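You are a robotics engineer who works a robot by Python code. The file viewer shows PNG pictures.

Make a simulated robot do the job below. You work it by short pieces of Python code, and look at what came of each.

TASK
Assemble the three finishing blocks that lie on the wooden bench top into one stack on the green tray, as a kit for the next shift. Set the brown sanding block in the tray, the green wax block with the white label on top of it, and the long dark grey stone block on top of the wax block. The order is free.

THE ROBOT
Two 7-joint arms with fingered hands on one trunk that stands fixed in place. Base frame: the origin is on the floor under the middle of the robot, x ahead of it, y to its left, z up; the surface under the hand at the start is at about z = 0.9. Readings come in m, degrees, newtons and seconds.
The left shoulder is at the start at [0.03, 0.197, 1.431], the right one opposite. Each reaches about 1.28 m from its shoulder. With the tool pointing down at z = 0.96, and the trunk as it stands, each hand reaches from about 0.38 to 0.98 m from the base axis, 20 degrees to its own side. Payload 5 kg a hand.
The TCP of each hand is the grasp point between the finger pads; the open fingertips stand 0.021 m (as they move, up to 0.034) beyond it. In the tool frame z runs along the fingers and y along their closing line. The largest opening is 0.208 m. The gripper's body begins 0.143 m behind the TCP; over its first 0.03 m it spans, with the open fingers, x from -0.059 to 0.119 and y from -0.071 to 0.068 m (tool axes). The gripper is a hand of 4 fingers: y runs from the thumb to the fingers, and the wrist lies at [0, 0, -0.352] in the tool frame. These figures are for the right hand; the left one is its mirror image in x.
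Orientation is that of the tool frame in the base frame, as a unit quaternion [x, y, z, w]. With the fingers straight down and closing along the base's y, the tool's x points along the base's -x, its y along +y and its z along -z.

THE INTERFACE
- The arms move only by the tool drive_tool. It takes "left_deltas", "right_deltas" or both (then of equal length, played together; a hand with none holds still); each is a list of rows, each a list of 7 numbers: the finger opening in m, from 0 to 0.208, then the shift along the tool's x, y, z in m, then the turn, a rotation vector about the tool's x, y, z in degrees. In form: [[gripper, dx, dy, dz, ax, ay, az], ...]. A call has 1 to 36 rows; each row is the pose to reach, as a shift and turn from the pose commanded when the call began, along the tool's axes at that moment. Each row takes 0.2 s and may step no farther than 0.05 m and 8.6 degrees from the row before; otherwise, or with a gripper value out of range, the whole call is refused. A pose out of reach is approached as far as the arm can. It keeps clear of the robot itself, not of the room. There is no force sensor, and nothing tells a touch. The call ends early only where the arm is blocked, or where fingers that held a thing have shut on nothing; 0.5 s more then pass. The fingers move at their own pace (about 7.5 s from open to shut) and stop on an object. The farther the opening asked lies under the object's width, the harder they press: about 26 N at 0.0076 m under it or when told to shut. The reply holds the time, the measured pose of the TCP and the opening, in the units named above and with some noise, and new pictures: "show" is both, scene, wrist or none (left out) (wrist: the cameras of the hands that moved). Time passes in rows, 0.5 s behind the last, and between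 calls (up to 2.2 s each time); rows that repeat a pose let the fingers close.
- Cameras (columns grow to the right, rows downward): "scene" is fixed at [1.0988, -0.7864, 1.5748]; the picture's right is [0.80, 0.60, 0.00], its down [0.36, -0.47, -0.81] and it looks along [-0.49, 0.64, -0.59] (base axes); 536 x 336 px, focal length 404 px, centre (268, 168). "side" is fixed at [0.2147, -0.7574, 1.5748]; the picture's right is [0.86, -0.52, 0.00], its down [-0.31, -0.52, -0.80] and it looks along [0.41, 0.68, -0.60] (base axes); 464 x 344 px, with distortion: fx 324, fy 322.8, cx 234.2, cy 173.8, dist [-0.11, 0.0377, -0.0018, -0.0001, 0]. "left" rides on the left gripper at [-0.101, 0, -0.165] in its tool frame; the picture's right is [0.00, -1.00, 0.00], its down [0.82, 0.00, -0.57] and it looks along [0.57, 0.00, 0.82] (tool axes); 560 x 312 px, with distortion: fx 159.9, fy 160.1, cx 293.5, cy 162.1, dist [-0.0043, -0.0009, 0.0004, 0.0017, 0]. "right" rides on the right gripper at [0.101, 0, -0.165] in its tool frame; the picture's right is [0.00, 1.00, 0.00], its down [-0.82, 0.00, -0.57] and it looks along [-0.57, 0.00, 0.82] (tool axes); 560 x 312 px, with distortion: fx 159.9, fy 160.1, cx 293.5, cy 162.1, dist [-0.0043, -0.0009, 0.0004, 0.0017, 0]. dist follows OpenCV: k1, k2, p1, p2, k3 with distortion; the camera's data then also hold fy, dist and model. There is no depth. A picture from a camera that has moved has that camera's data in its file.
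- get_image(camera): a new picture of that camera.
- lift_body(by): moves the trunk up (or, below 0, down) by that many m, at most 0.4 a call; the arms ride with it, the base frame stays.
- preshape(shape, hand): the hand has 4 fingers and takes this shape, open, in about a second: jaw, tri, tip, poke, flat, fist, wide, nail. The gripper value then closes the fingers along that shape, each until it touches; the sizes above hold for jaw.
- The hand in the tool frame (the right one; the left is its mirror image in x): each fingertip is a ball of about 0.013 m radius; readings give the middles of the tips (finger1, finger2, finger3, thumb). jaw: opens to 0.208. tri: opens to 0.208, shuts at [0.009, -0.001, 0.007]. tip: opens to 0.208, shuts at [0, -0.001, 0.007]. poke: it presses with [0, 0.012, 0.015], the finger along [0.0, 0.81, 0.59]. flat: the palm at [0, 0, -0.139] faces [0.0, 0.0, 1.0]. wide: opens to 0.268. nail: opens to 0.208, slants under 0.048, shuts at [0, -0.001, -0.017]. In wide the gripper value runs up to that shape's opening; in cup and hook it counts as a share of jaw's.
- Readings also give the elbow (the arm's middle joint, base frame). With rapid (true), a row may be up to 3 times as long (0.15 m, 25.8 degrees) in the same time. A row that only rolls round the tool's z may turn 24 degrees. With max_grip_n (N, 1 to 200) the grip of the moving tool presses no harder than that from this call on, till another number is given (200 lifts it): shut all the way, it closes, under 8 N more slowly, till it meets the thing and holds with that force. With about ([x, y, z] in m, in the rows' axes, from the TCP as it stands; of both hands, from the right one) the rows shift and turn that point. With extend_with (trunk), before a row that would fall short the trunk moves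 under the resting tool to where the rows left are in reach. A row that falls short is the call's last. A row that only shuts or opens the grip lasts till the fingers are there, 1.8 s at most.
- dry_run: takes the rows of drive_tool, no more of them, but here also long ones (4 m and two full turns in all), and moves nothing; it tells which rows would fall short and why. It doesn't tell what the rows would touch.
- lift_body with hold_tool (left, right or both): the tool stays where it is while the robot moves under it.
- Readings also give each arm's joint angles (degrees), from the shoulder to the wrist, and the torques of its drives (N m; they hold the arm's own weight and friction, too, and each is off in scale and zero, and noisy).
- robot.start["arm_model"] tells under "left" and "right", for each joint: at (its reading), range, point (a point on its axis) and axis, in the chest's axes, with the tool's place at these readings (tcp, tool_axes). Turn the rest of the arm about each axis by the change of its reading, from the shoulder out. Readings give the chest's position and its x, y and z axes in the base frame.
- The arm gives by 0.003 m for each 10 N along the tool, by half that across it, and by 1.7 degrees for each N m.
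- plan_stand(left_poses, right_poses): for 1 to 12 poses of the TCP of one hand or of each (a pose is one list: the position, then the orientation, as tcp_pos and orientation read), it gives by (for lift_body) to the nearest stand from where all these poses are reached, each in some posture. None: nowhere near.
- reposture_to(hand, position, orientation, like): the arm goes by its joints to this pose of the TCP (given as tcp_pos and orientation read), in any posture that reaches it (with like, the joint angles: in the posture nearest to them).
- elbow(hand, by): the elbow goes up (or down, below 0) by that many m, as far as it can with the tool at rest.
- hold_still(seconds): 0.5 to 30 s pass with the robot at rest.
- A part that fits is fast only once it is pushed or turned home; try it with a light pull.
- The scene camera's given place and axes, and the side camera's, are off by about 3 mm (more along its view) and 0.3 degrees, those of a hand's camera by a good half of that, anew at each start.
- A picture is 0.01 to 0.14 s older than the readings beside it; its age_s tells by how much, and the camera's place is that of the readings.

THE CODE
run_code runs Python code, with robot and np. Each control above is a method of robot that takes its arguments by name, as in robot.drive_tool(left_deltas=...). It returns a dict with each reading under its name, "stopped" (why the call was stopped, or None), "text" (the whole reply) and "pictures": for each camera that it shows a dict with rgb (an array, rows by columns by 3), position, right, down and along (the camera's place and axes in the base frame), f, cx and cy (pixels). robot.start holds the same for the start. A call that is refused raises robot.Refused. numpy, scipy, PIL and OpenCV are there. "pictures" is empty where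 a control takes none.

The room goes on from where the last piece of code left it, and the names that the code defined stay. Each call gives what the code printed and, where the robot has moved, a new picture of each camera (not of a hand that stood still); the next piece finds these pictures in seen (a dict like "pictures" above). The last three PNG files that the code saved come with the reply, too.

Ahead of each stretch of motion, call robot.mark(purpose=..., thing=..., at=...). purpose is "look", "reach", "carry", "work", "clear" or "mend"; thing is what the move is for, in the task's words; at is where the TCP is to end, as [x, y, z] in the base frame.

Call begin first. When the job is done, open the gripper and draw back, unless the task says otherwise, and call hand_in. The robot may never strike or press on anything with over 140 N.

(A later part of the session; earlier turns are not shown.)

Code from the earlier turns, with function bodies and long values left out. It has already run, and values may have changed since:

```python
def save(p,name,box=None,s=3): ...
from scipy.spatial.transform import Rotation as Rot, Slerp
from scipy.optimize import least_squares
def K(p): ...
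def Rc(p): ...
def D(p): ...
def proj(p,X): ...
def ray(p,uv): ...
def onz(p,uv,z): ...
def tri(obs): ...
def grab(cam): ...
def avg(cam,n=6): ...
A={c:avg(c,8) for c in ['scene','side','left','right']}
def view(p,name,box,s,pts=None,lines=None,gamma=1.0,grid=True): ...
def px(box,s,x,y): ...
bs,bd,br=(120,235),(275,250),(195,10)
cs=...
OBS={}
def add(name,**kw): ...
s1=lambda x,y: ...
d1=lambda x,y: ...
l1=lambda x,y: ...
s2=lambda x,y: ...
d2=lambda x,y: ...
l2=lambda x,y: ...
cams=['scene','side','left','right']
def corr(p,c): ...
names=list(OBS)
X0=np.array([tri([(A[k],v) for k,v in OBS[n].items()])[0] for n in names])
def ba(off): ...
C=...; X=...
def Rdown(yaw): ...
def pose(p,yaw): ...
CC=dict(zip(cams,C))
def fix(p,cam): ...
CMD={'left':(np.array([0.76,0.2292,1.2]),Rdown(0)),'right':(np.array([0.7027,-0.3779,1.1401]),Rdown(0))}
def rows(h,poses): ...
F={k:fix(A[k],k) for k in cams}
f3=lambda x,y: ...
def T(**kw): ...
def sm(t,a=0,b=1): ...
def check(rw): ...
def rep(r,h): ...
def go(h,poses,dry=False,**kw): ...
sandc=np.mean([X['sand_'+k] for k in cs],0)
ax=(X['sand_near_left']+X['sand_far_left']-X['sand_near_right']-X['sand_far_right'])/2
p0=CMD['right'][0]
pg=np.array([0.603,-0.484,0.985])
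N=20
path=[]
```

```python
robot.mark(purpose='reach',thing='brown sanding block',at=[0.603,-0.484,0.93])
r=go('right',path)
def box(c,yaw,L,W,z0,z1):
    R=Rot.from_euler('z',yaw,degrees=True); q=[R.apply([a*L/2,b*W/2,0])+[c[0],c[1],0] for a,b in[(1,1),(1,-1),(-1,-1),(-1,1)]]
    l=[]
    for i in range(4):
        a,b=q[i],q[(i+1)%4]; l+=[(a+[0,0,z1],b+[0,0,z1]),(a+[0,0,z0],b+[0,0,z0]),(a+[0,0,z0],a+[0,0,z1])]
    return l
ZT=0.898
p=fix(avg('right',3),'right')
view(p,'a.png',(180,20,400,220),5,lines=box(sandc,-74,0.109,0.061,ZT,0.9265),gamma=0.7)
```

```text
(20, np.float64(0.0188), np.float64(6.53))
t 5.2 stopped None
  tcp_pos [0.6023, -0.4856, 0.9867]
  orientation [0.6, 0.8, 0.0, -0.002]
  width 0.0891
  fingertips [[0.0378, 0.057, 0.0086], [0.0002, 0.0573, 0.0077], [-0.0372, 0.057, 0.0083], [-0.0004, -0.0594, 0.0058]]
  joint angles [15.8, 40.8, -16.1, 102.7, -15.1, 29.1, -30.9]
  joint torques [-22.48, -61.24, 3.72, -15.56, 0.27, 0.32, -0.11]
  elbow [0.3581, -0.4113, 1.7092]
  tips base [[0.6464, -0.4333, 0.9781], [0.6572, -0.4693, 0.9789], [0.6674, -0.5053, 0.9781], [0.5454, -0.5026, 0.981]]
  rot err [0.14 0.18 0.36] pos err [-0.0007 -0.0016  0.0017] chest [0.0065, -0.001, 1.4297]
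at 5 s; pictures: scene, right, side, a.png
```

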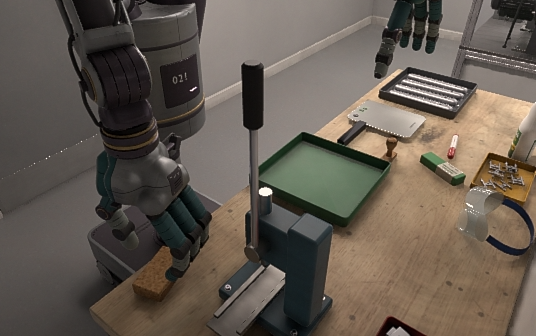

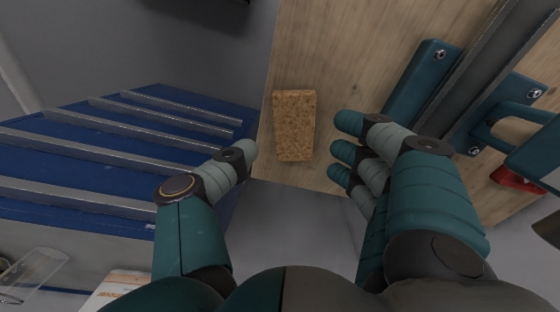

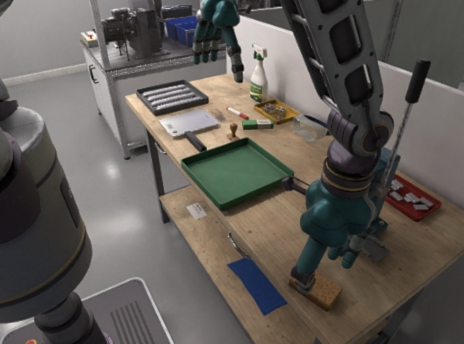

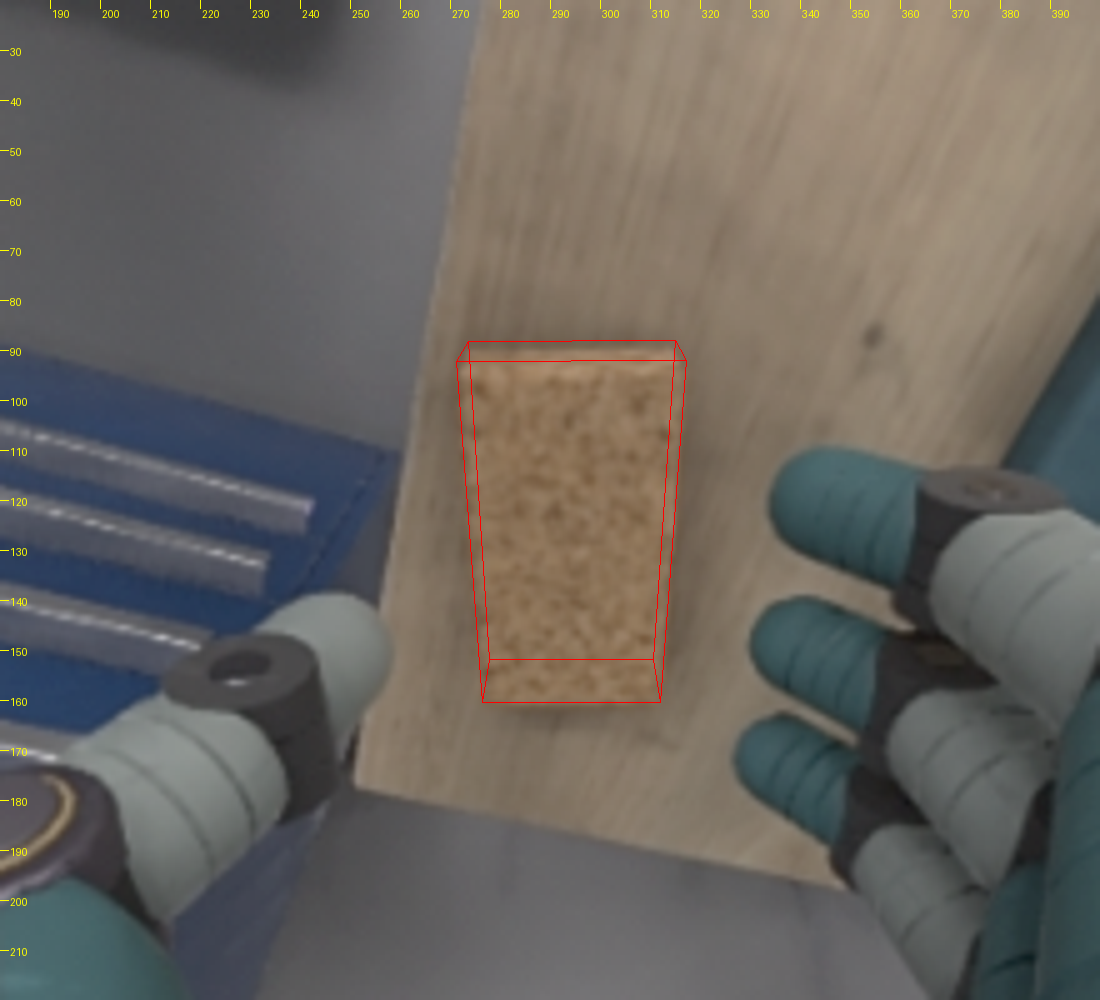

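```python
def line(h,p1,n,g,R1=None):
    p0,R0=CMD[h]; R1=R1 or R0; sl=Slerp([0,1],Rot.concatenate([R0,R1]))
    return [(g,p0+(np.array(p1)-p0)*sm(i/n),sl(sm(i/n))) for i in range(1,n+1)]
pg=np.array([0.6035,-0.4835,0.922])
robot.mark(purpose='reach',thing='brown sanding block',at=pg.tolist())
path=line('right',pg,7,0.082)
path+=[(0.0,pg,path[-1][2])]
r=go('right',path,max_grip_n=14)
p=fix(avg('right',3),'right')
view(p,'a.png',(180,20,400,220),5,lines=box(sandc,-74,0.109,0.061,ZT,0.9265),gamma=0.7)
view(fix(avg('scene',3),'scene'),'b.png',(100,210,230,330),8,gamma=0.6)
```

```text
(8, np.float64(0.0134), np.float64(0.0))
t 10.7 stopped None
  tcp_pos [0.6009, -0.4842, 0.9238]
  orientation [0.604, 0.797, 0.0, -0.003]
  width 0.0412
  fingertips [[0.0376, 0.0065, 0.0061], [-0.0003, 0.0306, 0.0073], [-0.0369, 0.04, 0.0081], [0.0003, -0.0379, 0.0043]]
  joint angles [17.7, 47.0, -15.8, 100.9, -14.9, 24.4, -30.4]
  joint torques [-24.44, -63.84, 2.31, -12.52, 0.2, 0.6, 0.12]
  elbow [0.3874, -0.4172, 1.666]
  tips base [[0.597, -0.4462, 0.9179], [0.6304, -0.4762, 0.9164], [0.6493, -0.5089, 0.9154], [0.5643, -0.4941, 0.9196]]
  rot err [ 0.21  0.27 -0.21] pos err [-0.0026 -0.0007  0.0018] chest [0.0068, -0.0011, 1.4297]
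at 11 s; pictures: scene, right, side, a.png, b.png
```

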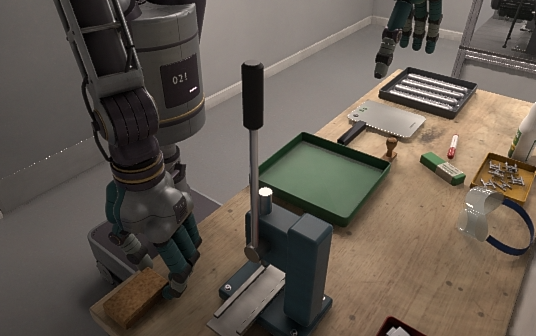

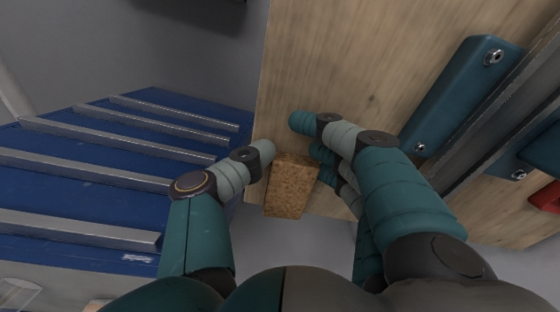

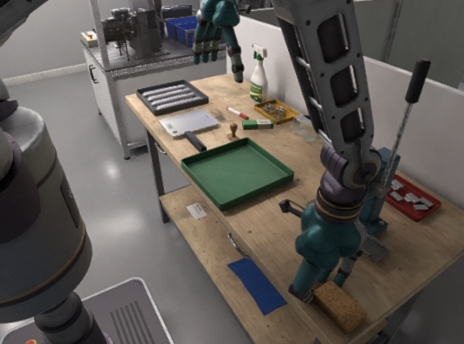

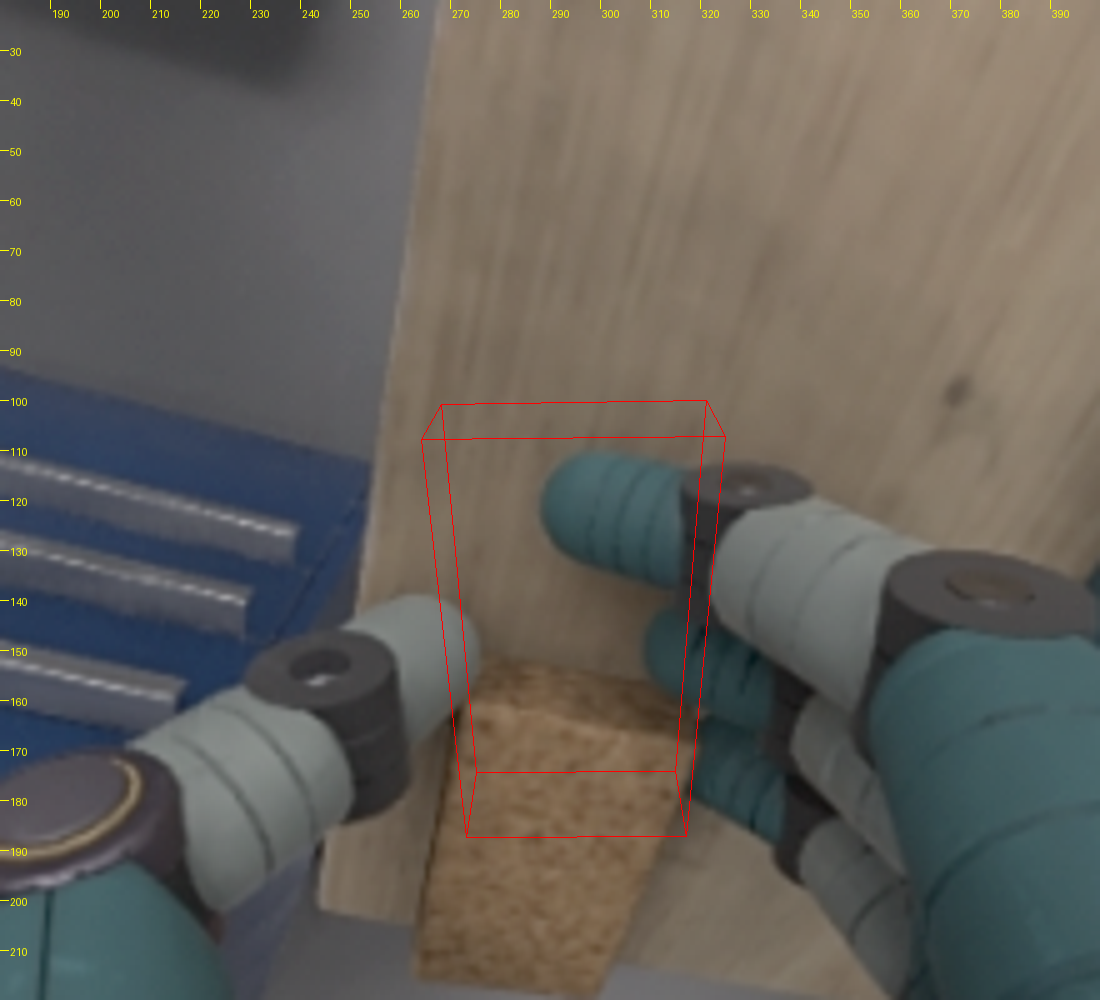

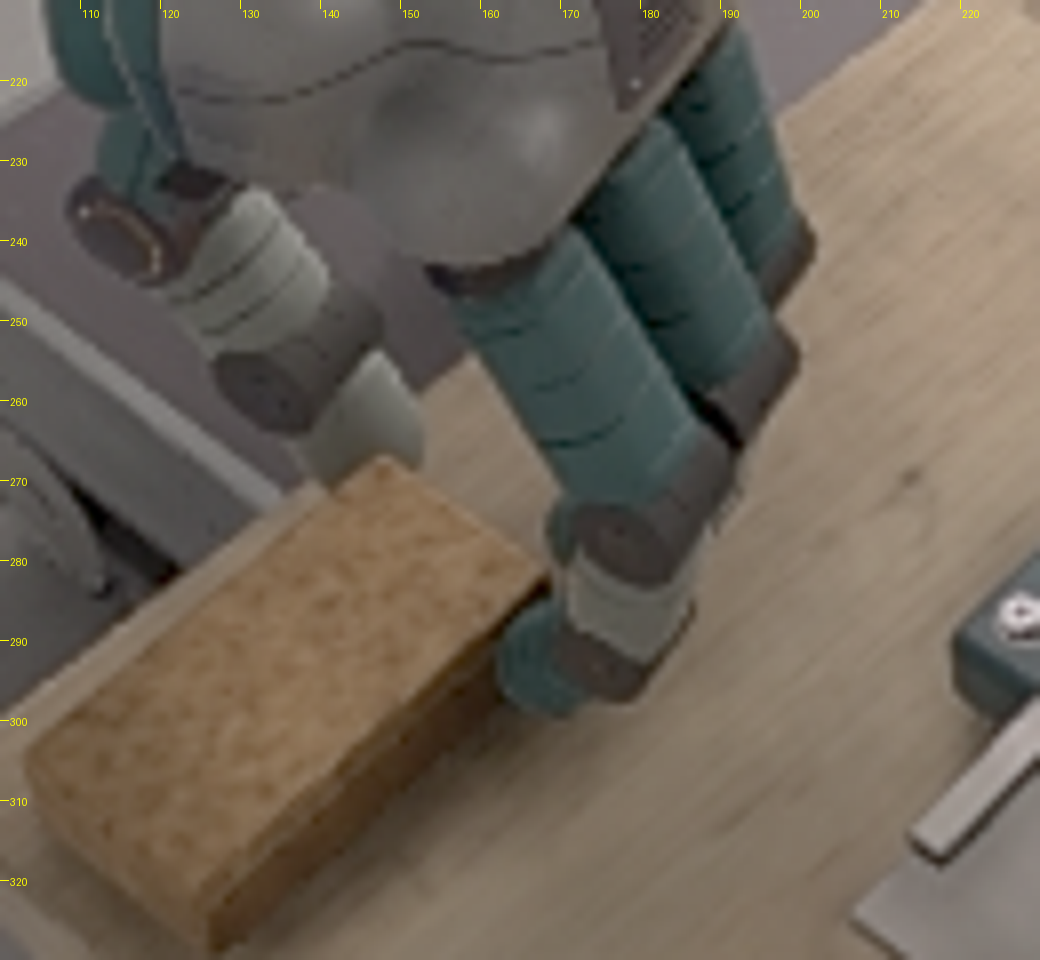

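```python
print(r['text'])
G={c:fix(avg(c,4),c) for c in ['scene','side','right']}
g=robot.get_image(camera='right'); print(g['text'])
view(G['scene'],'a.png',(80,250,190,336),11,gamma=0.6)
view(G['side'],'b.png',(290,265,390,344),12,gamma=0.6)
view(G['right'],'c.png',(235,135,345,235),11,gamma=0.6)
```

```text
t: 10.7
left_tcp_pos: [0.7601, 0.2291, 1.1999]
left_orientation: [0.0, 1.0, 0.001, 0.0]
left_width: 0.2077
left_shape: jaw
left_fingertips: [[-0.0367, 0.1171, 0.0082], [0.0002, 0.1165, 0.0083], [0.0374, 0.1174, 0.0081], [-0.0002, -0.1204, 0.0058]]
left_joint angles: [-6.0, 39.4, -7.7, 85.4, -18.2, 56.7, 100.2]
left_joint torques: [-18.11, -49.13, 1.29, -19.27, -0.83, -0.57, -0.91]
left_elbow: [0.3637, 0.2871, 1.7619]
right_tcp_pos: [0.6009, -0.4842, 0.9238]
right_orientation: [0.604, 0.797, 0.0, -0.003]
right_width: 0.0412
right_shape: jaw
right_fingertips: [[0.0376, 0.0065, 0.0061], [-0.0003, 0.0306, 0.0073], [-0.0369, 0.04, 0.0081], [0.0003, -0.0379, 0.0043]]
right_joint angles: [17.7, 47.0, -15.8, 100.9, -14.9, 24.4, -30.4]
right_joint torques: [-24.44, -63.84, 2.31, -12.52, 0.2, 0.6, 0.12]
right_elbow: [0.3874, -0.4172, 1.666]
right joints allow a turn about the tool's z of: [260.0, -180.0]
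trunk travel left (down, up): [-0.283, 0.207]
chest position: [0.0068, -0.0011, 1.4297]
chest axes: [[1.0, 0.0, -0.0044], [0.0, 1.0, 0.0009], [0.0044, -0.0009, 1.0]]
taken
at 11 s; pictures: a.png, b.png, c.png
```

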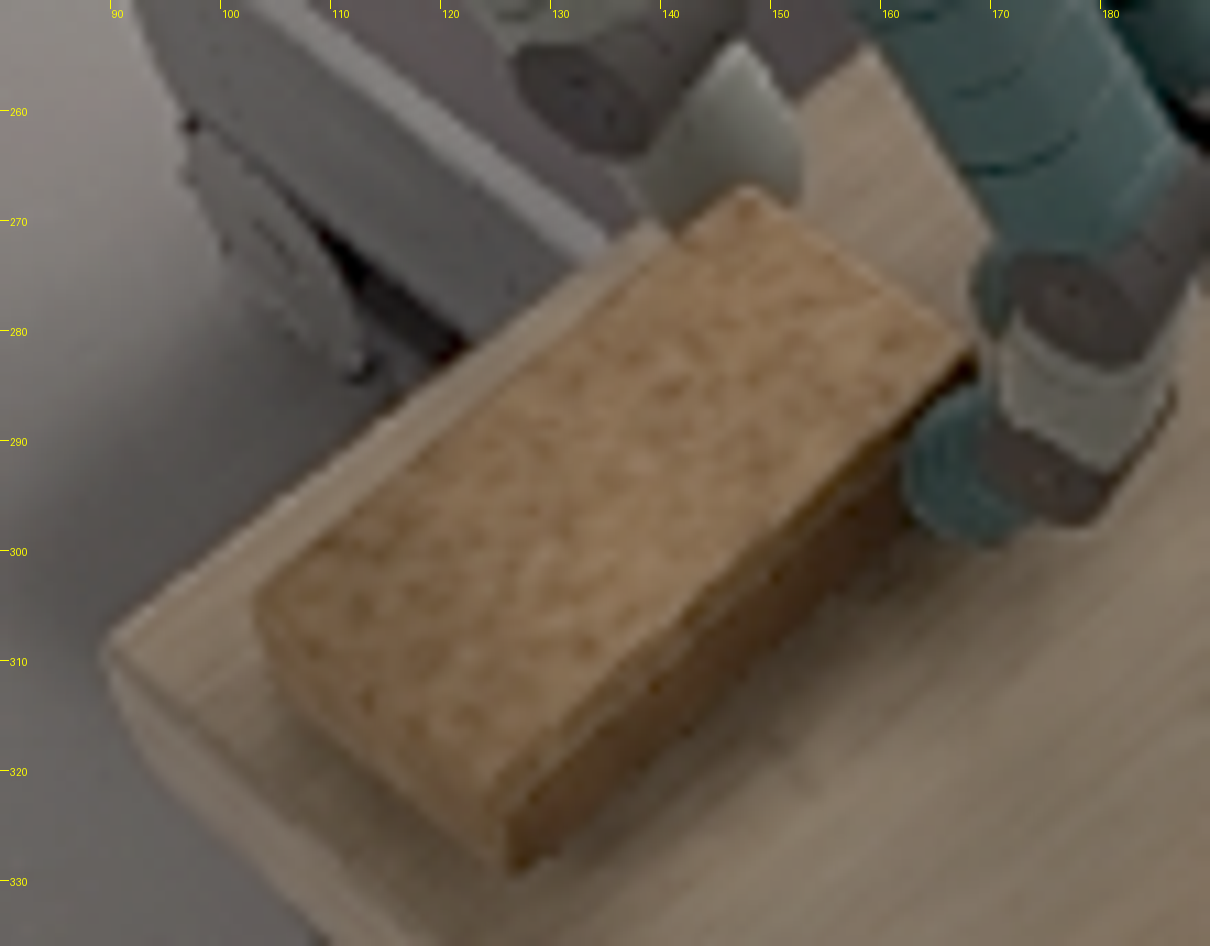

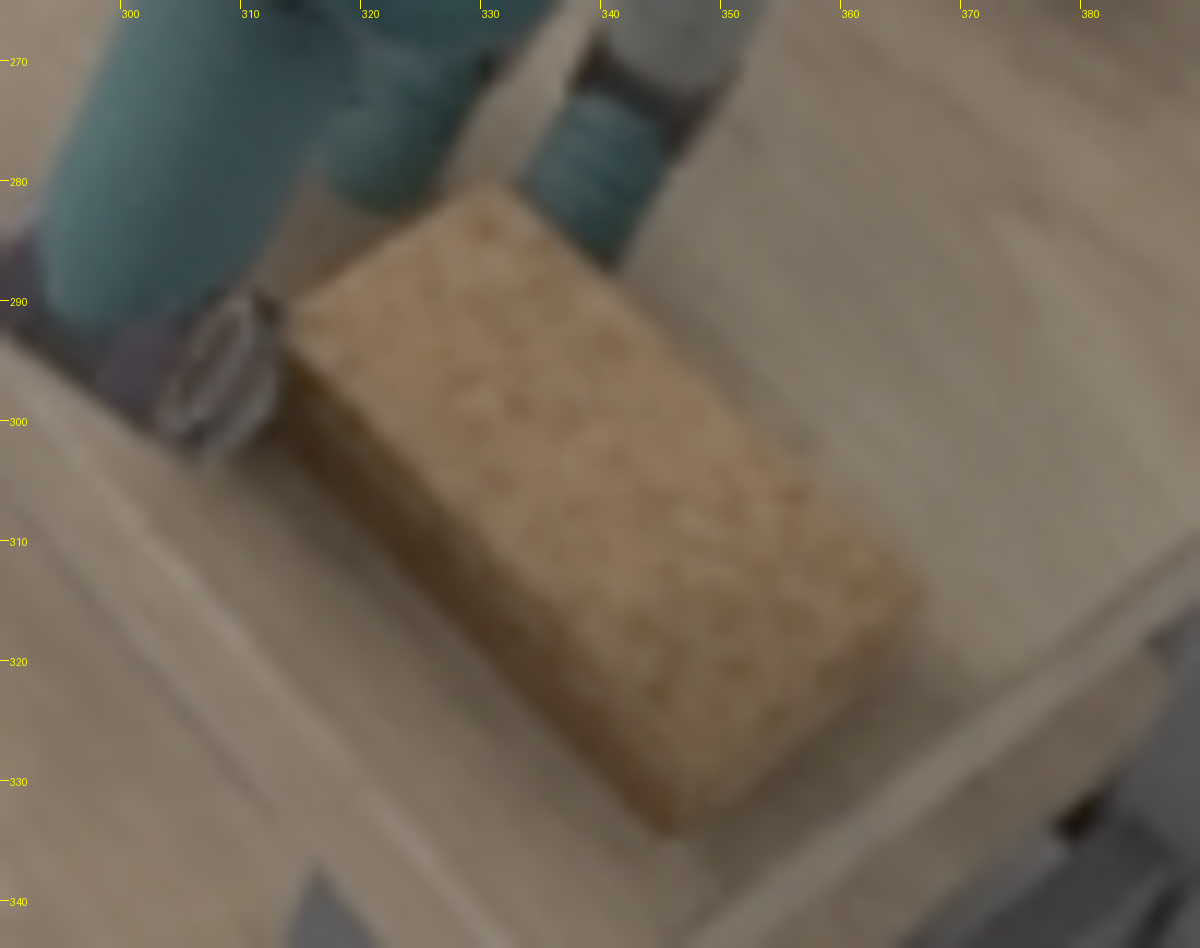

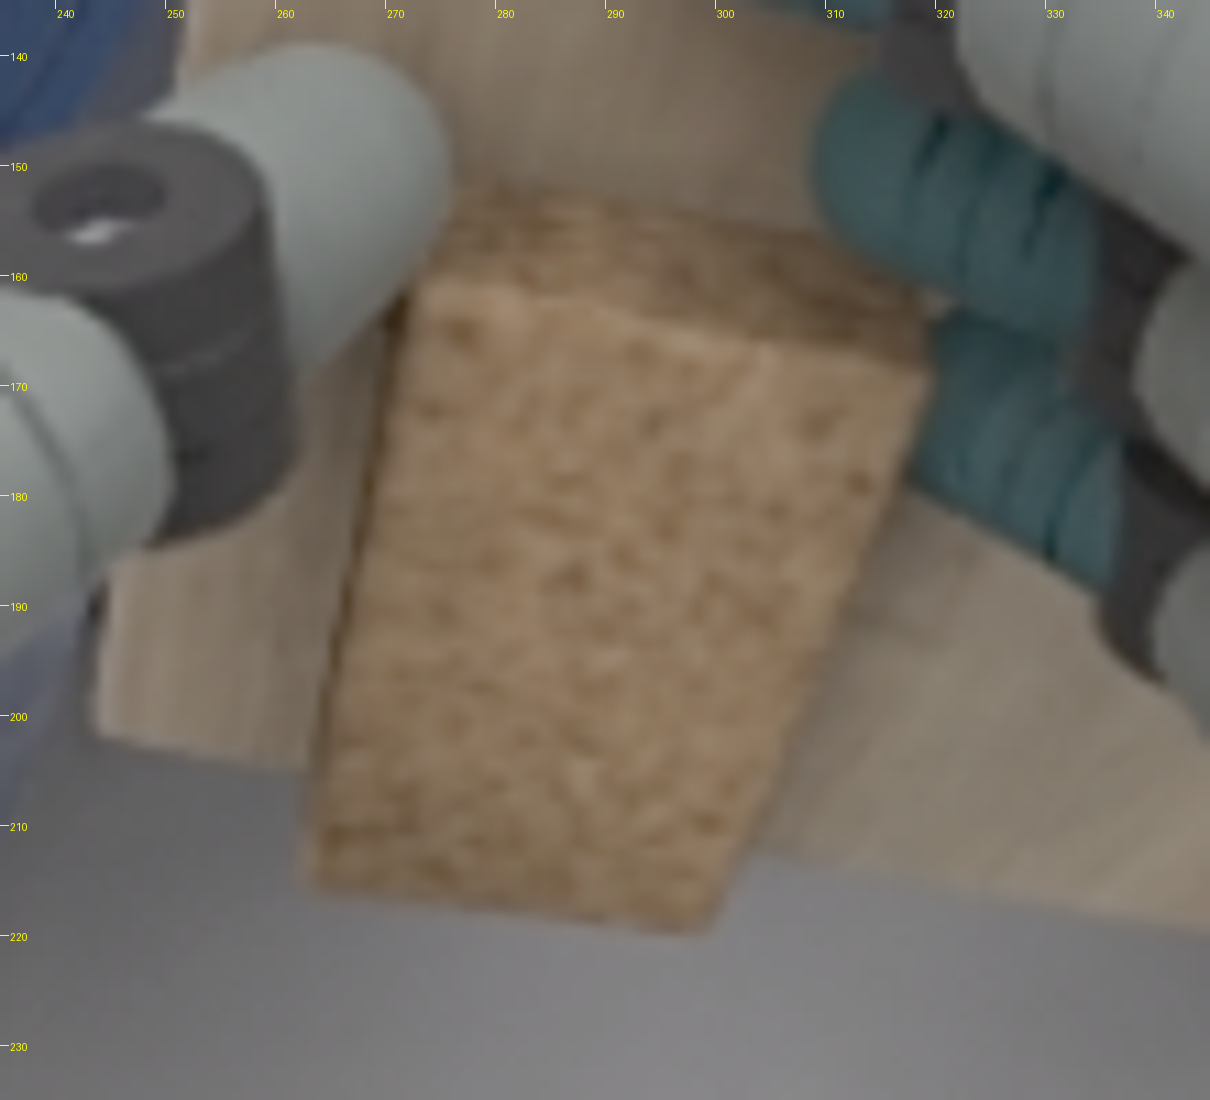

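```python
cs2={'near_left':((748,180),(278,322),(410,285)),'far_left':((982,352),(492,172),(935,370)),'far_right':((505,815),(930,595),(712,940)),'near_right':((248,595),(690,792),(300,890))}
Y={}
for k,(a,b,c) in cs2.items():
    Y[k],e=tri([(G['scene'],px((80,250),11,*a)),(G['side'],px((290,265),12,*b)),(G['right'],px((235,135),11,*c))]);print(k,Y[k],e)
print('corner',tri([(G['scene'],px((80,250),11,97,655)),(G['right'],px((235,135),11,88,738)),(F['right'],f3(509,58))]))
print('knot',tri([(G['right'],px((180,20),5,957,390)),(G['scene'],px((100,210),8,911,476)),(F['right'],px(br,14,1225,1085)),(F['side'],px(bd,14,537,77))]))
sandc2=np.mean(list(Y.values()),0)
ax=(Y['near_left']+Y['far_left']-Y['near_right']-Y['far_right'])/2
ay=(-Y['near_left']+Y['far_left']-Y['near_right']+Y['far_right'])/2
print(sandc2,np.linalg.norm(ax),np.linalg.norm(ay),np.degrees(np.arctan2(ax[1],ax[0]))-180)
R=Rot.from_quat(r['right_orientation']);
for k in Y: print(k,R.inv().apply(Y[k]-r['right_tcp_pos']).round(4))
tips=R.apply(r['right_fingertips'])+r['right_tcp_pos']
view(G['right'],'c.png',(215,95,375,235),7,gamma=0.6,pts=tips,lines=box(sandc2,np.degrees(np.arctan2(ax[1],ax[0])),0.109,0.061,ZT,0.9265))
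view(G['scene'],'a.png',(80,180,230,336),7,gamma=0.6,pts=tips)
```

```text
near_left [ 0.5799 -0.4989  0.9296] [array([-0.5,  0. ]), array([-0.4, -0. ]), array([1.1, 0.2])]
far_left [ 0.6406 -0.4962  0.9261] [array([-0.2, -0.4]), array([0.1, 0.4]), array([ 0.8, -0.3])]
far_right [ 0.6466 -0.6052  0.9244] [array([-1.3, -0.6]), array([ 0.5, -0.1]), array([ 1. , -1.2])]
near_right [ 0.5823 -0.6074  0.9273] [array([-0.9,  0.2]), array([ 0.6, -0.9]), array([-0.5, -1.2])]
corner (array([ 0.5472, -0.6206,  0.8967]), [array([-0.3, -0.4]), array([ 0.9, -0.7]), array([-0.7, -0.3])])
knot (array([ 0.6715, -0.4056,  0.8989]), [array([0.5, 0. ]), array([-0.2, -0.1]), array([ 0.2, -0. ]), array([0.1, 0.2])])
[ 0.61235  -0.551925  0.92685 ] 0.10884944878133285 0.06262980520487026 -87.7882966715273
near_left [-0.0084 -0.0242 -0.0058]
far_left [-0.0223  0.035  -0.0025]
far_right [-0.1288  0.0113 -0.0013]
near_right [-0.1136 -0.0512 -0.0039]
at 11 s; pictures: c.png, a.png
```

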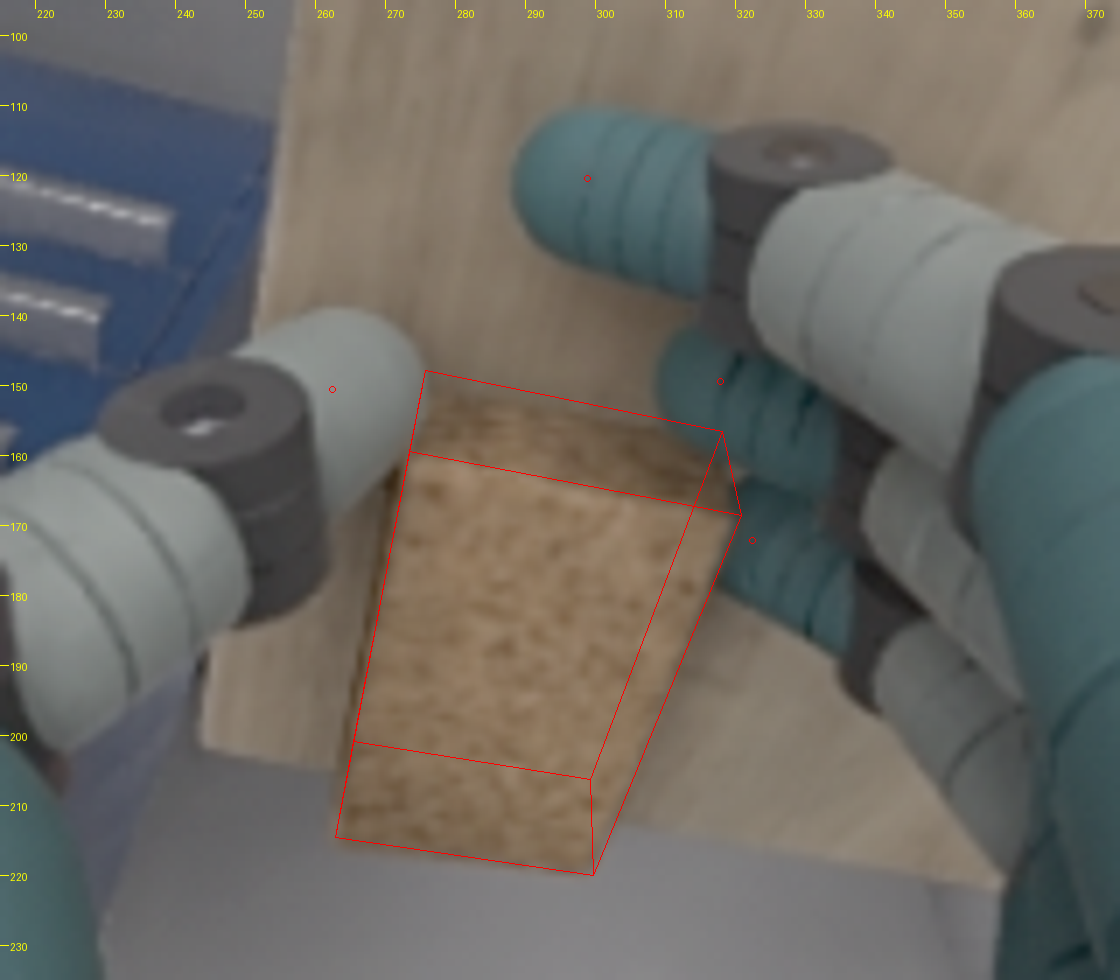

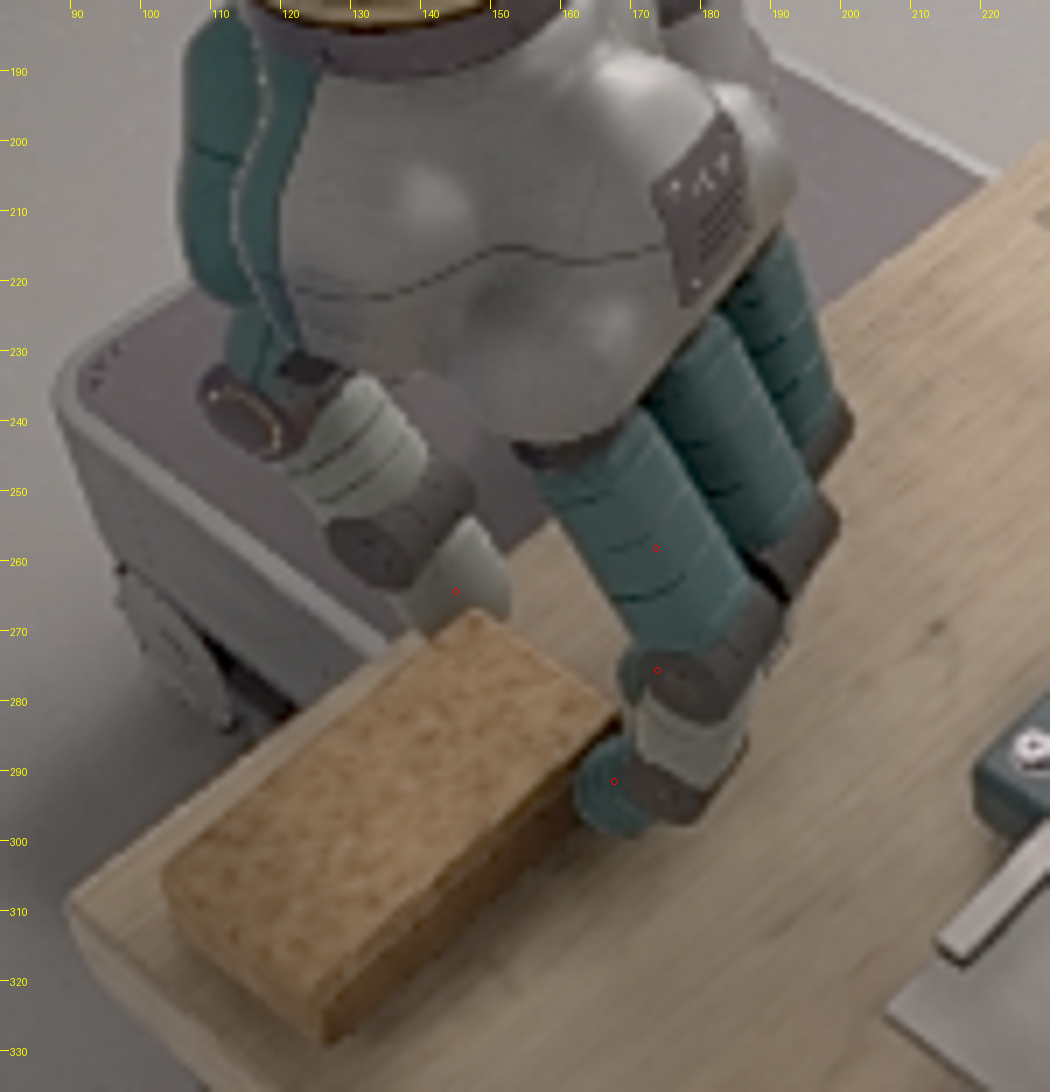

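```python
robot.mark(purpose='mend',thing='brown sanding block',at=[0.613,-0.551,0.923])
p0,R0=CMD['right']
r=go('right',[(0.092,p0,R0)])
G={c:fix(avg(c,3),c) for c in ['scene','side','right']}
L=box(sandc2,-87.8,0.109,0.061,ZT,0.9265)
view(G['right'],'c.png',(215,95,375,235),7,gamma=0.6,lines=L)
view(G['side'],'b.png',(290,265,390,344),10,gamma=0.6,lines=L)
```

```text
(1, np.float64(0.0), np.float64(0.0))
t 12.6 stopped None
  tcp_pos [0.6009, -0.4842, 0.9238]
  orientation [0.604, 0.797, 0.0, -0.003]
  width 0.0927
  fingertips [[0.0365, 0.0582, 0.008], [0.0004, 0.058, 0.0077], [-0.037, 0.0594, 0.0081], [0.0004, -0.0622, 0.0059]]
  joint angles [17.7, 47.0, -15.8, 100.8, -14.8, 24.5, -30.4]
  joint torques [-24.27, -64.23, 3.03, -12.97, -0.06, 0.57, -0.14]
  elbow [0.3874, -0.4172, 1.666]
  tips base [[0.647, -0.4333, 0.9158], [0.6566, -0.4681, 0.9159], [0.6681, -0.5037, 0.9153], [0.5409, -0.5006, 0.9181]]
  rot err [ 0.21  0.27 -0.21] pos err [-0.0026 -0.0007  0.0018] chest [0.0068, -0.0011, 1.4297]
at 13 s; pictures: scene, right, side, c.png, b.png
```

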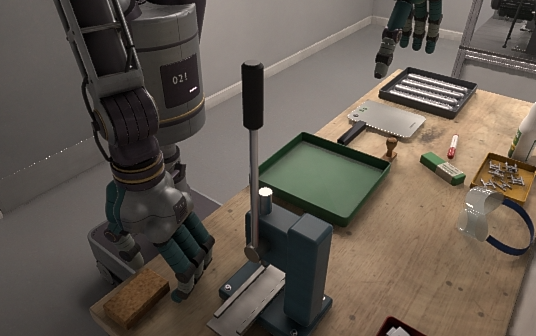

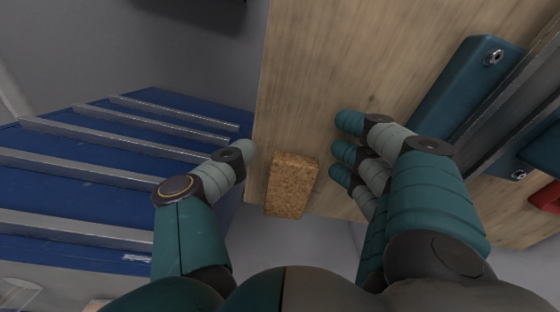

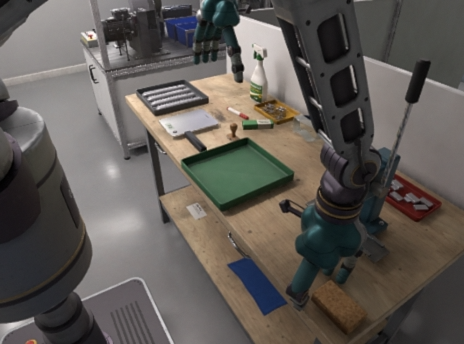

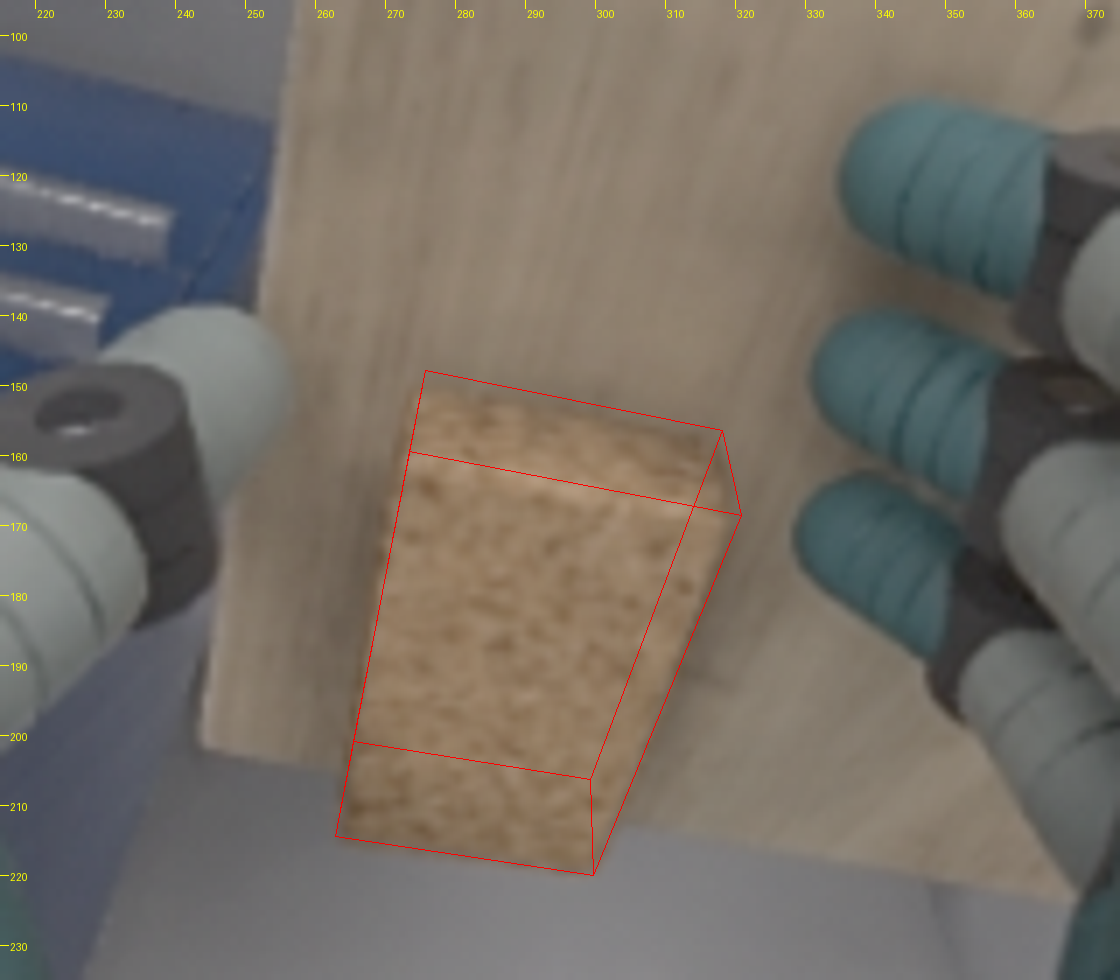

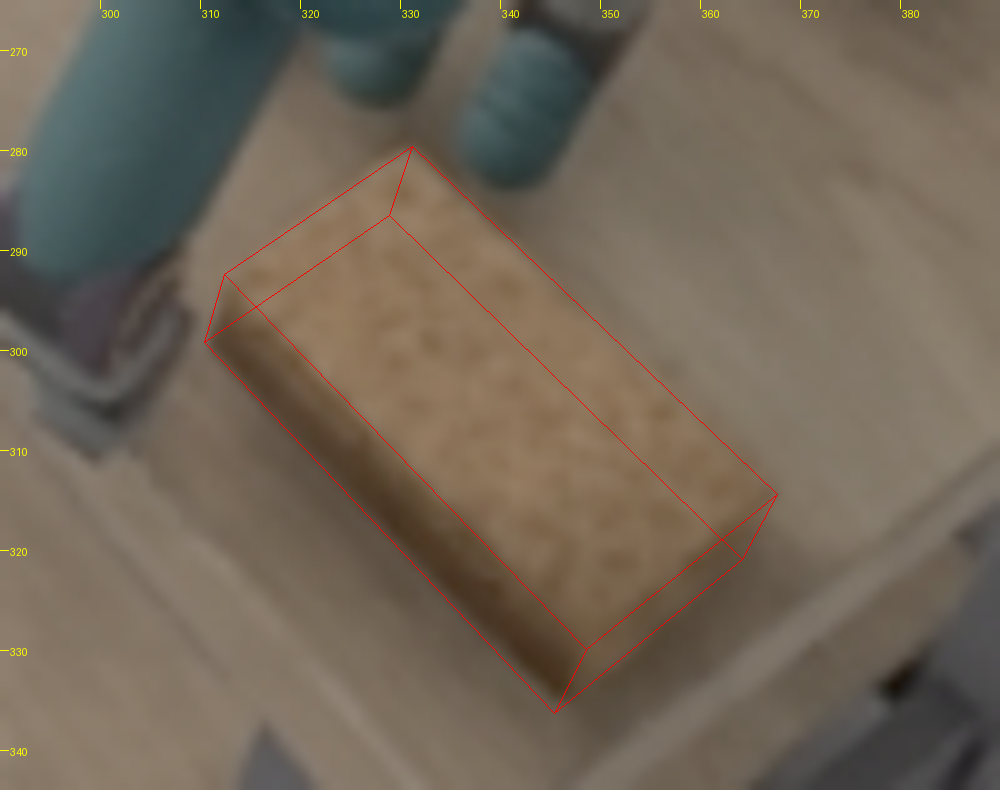

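```python
pg=np.array([0.6148,-0.5515,0.9215])
robot.mark(purpose='mend',thing='brown sanding block',at=pg.tolist())
path=line('right',pg,8,0.092,Rdown(-87.8))
path=[(g if i<5 else 0.076,p+[0,0,0.004*np.sin(np.pi*(i+1)/8)],R) for i,(g,p,R) in enumerate(path)]
r=go('right',path)
G={c:fix(avg(c,3),c) for c in ['scene','side','right']}
view(G['right'],'c.png',(215,80,375,220),7,gamma=0.6,lines=L)
view(G['scene'],'b.png',(70,230,200,336),8,gamma=0.6,lines=L)
```

```text
(8, np.float64(0.0127), np.float64(2.52))
t 14.8 stopped None
  tcp_pos [0.6139, -0.5519, 0.9232]
  orientation [0.694, 0.72, 0.002, -0.001]
  width 0.0753
  fingertips [[0.0374, 0.0514, 0.0082], [0.0002, 0.0515, 0.0077], [-0.0367, 0.0517, 0.0073], [0.0001, -0.0527, 0.0059]]
  joint angles [22.4, 48.4, -16.1, 93.2, -9.7, 28.8, -26.2]
  joint torques [-23.6, -66.99, 1.69, -15.44, 0.32, 0.44, -0.01]
  elbow [0.3806, -0.4425, 1.6495]
  tips base [[0.6639, -0.5126, 0.9152], [0.6654, -0.5498, 0.9156], [0.6669, -0.5866, 0.9158], [0.5612, -0.5537, 0.9172]]
  rot err [ 0.24 -0.08 -0.09] pos err [-0.0009 -0.0004  0.0017] chest [0.0059, -0.0012, 1.4294]
at 15 s; pictures: scene, right, side, c.png, b.png
```

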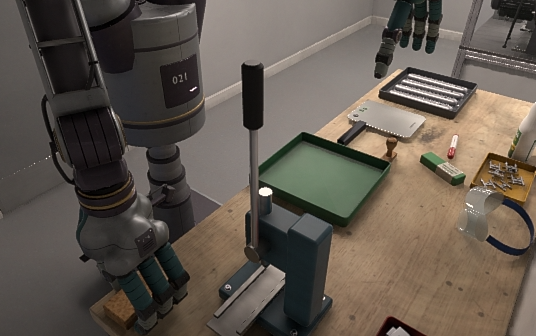

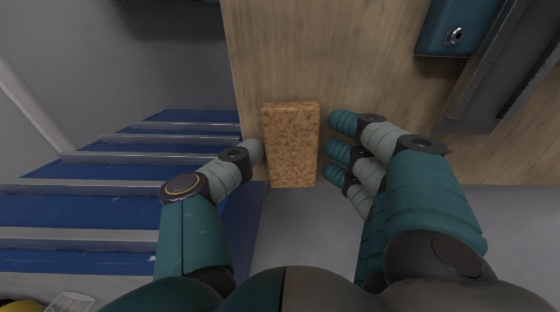

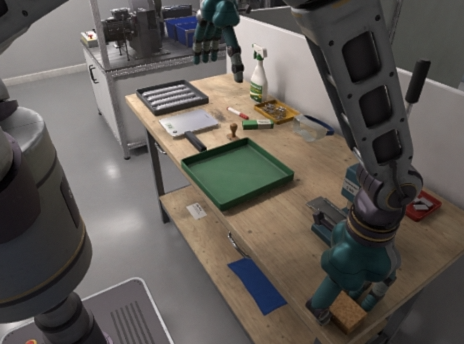

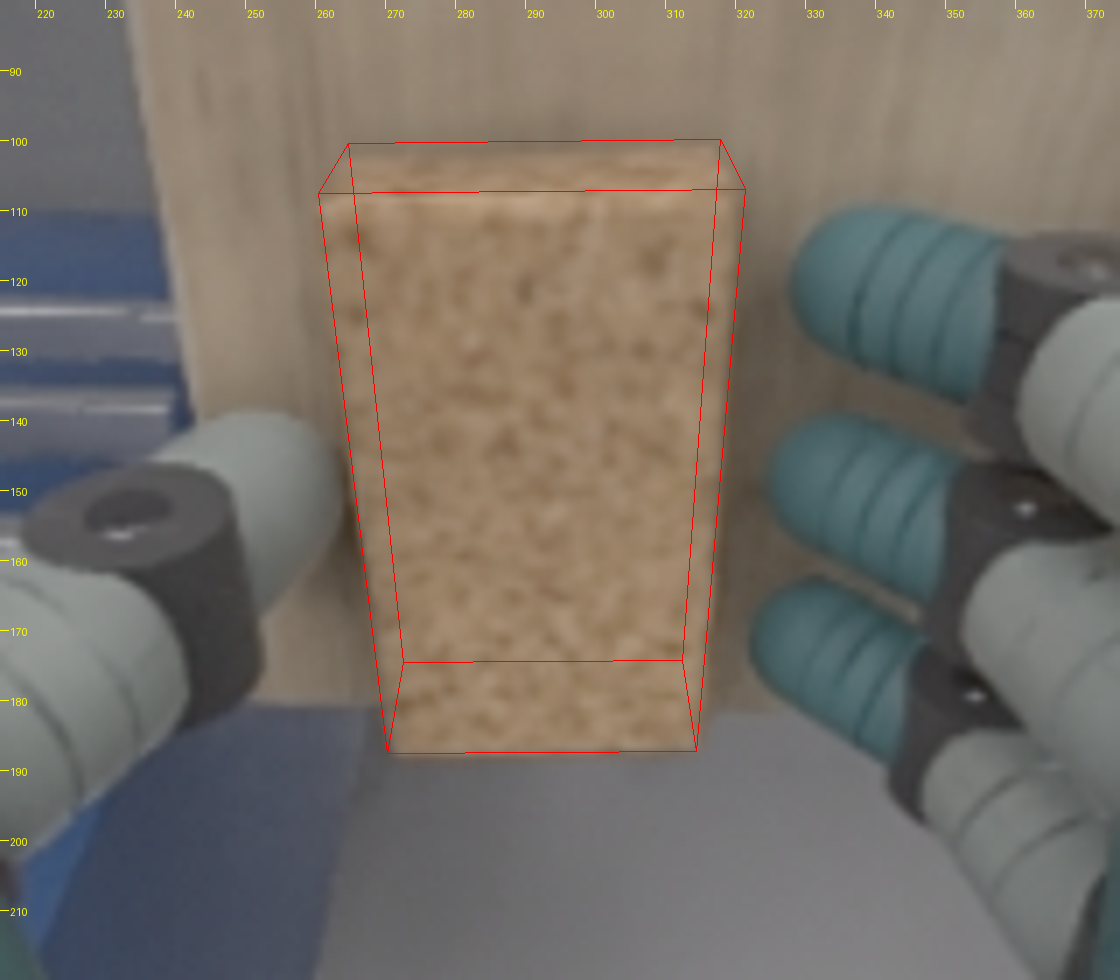

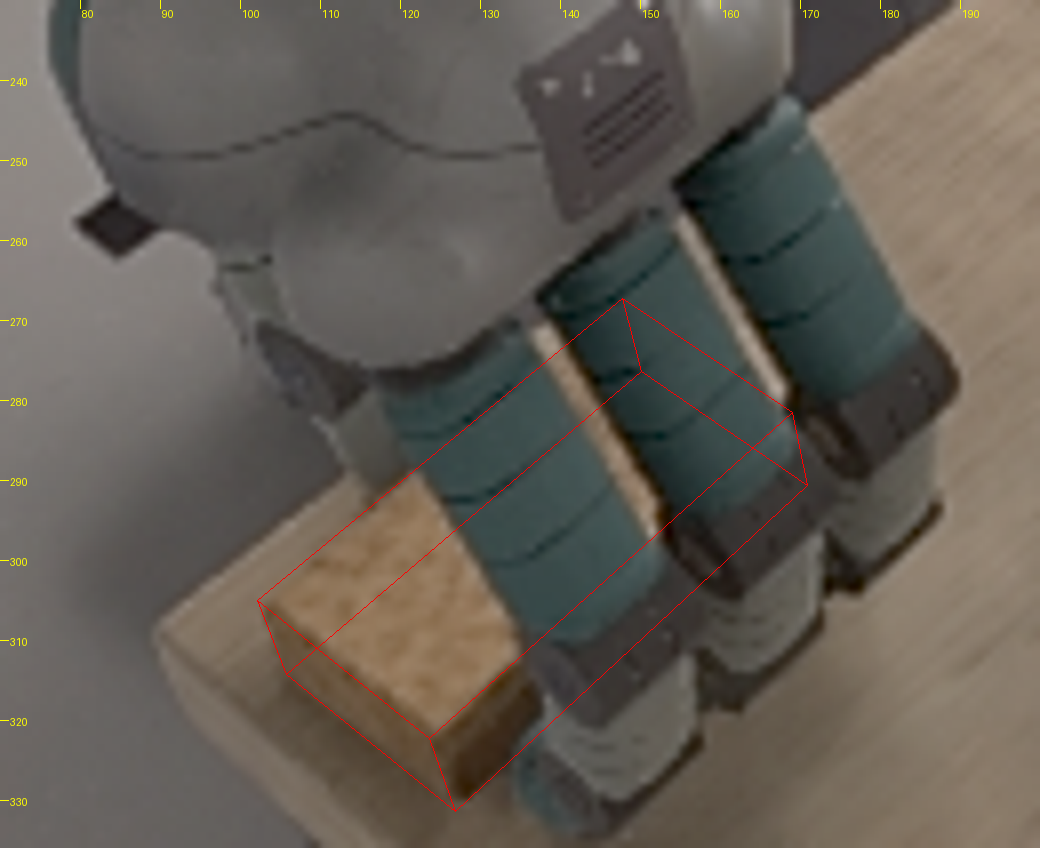

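```python
p0,R0=CMD['right']
r=go('right',[(0.056,p0,R0)],max_grip_n=10)
G={c:fix(avg(c,3),c) for c in ['scene','side','right']}
view(G['right'],'c.png',(215,80,375,220),7,gamma=0.6,lines=L)
view(G['scene'],'a.png',(240,120,400,240),8,gamma=0.7)
view(G['side'],'b.png',(170,125,305,220),9,gamma=0.7)
```

```text
(1, np.float64(0.0), np.float64(0.0))
t 16.0 stopped None
  tcp_pos [0.614, -0.5521, 0.9229]
  orientation [0.694, 0.72, 0.002, 0.0]
  width 0.0595
  fingertips [[0.0371, 0.0421, 0.0079], [0.0008, 0.042, 0.0086], [-0.0373, 0.0419, 0.0082], [0.0005, -0.0438, 0.0053]]
  joint angles [22.3, 48.4, -16.2, 93.3, -9.8, 28.7, -26.1]
  joint torques [-22.61, -66.67, -0.01, -13.64, 0.2, 0.65, 0.09]
  elbow [0.3806, -0.4425, 1.6495]
  tips base [[0.6547, -0.5135, 0.9152], [0.656, -0.5497, 0.9144], [0.6573, -0.5878, 0.9147], [0.5702, -0.5532, 0.9175]]
  rot err [ 0.17 -0.16 -0.09] pos err [-0.0008 -0.0006  0.0014] chest [0.0061, -0.0013, 1.4294]
at 16 s; pictures: scene, right, side, c.png, a.png, b.png
```

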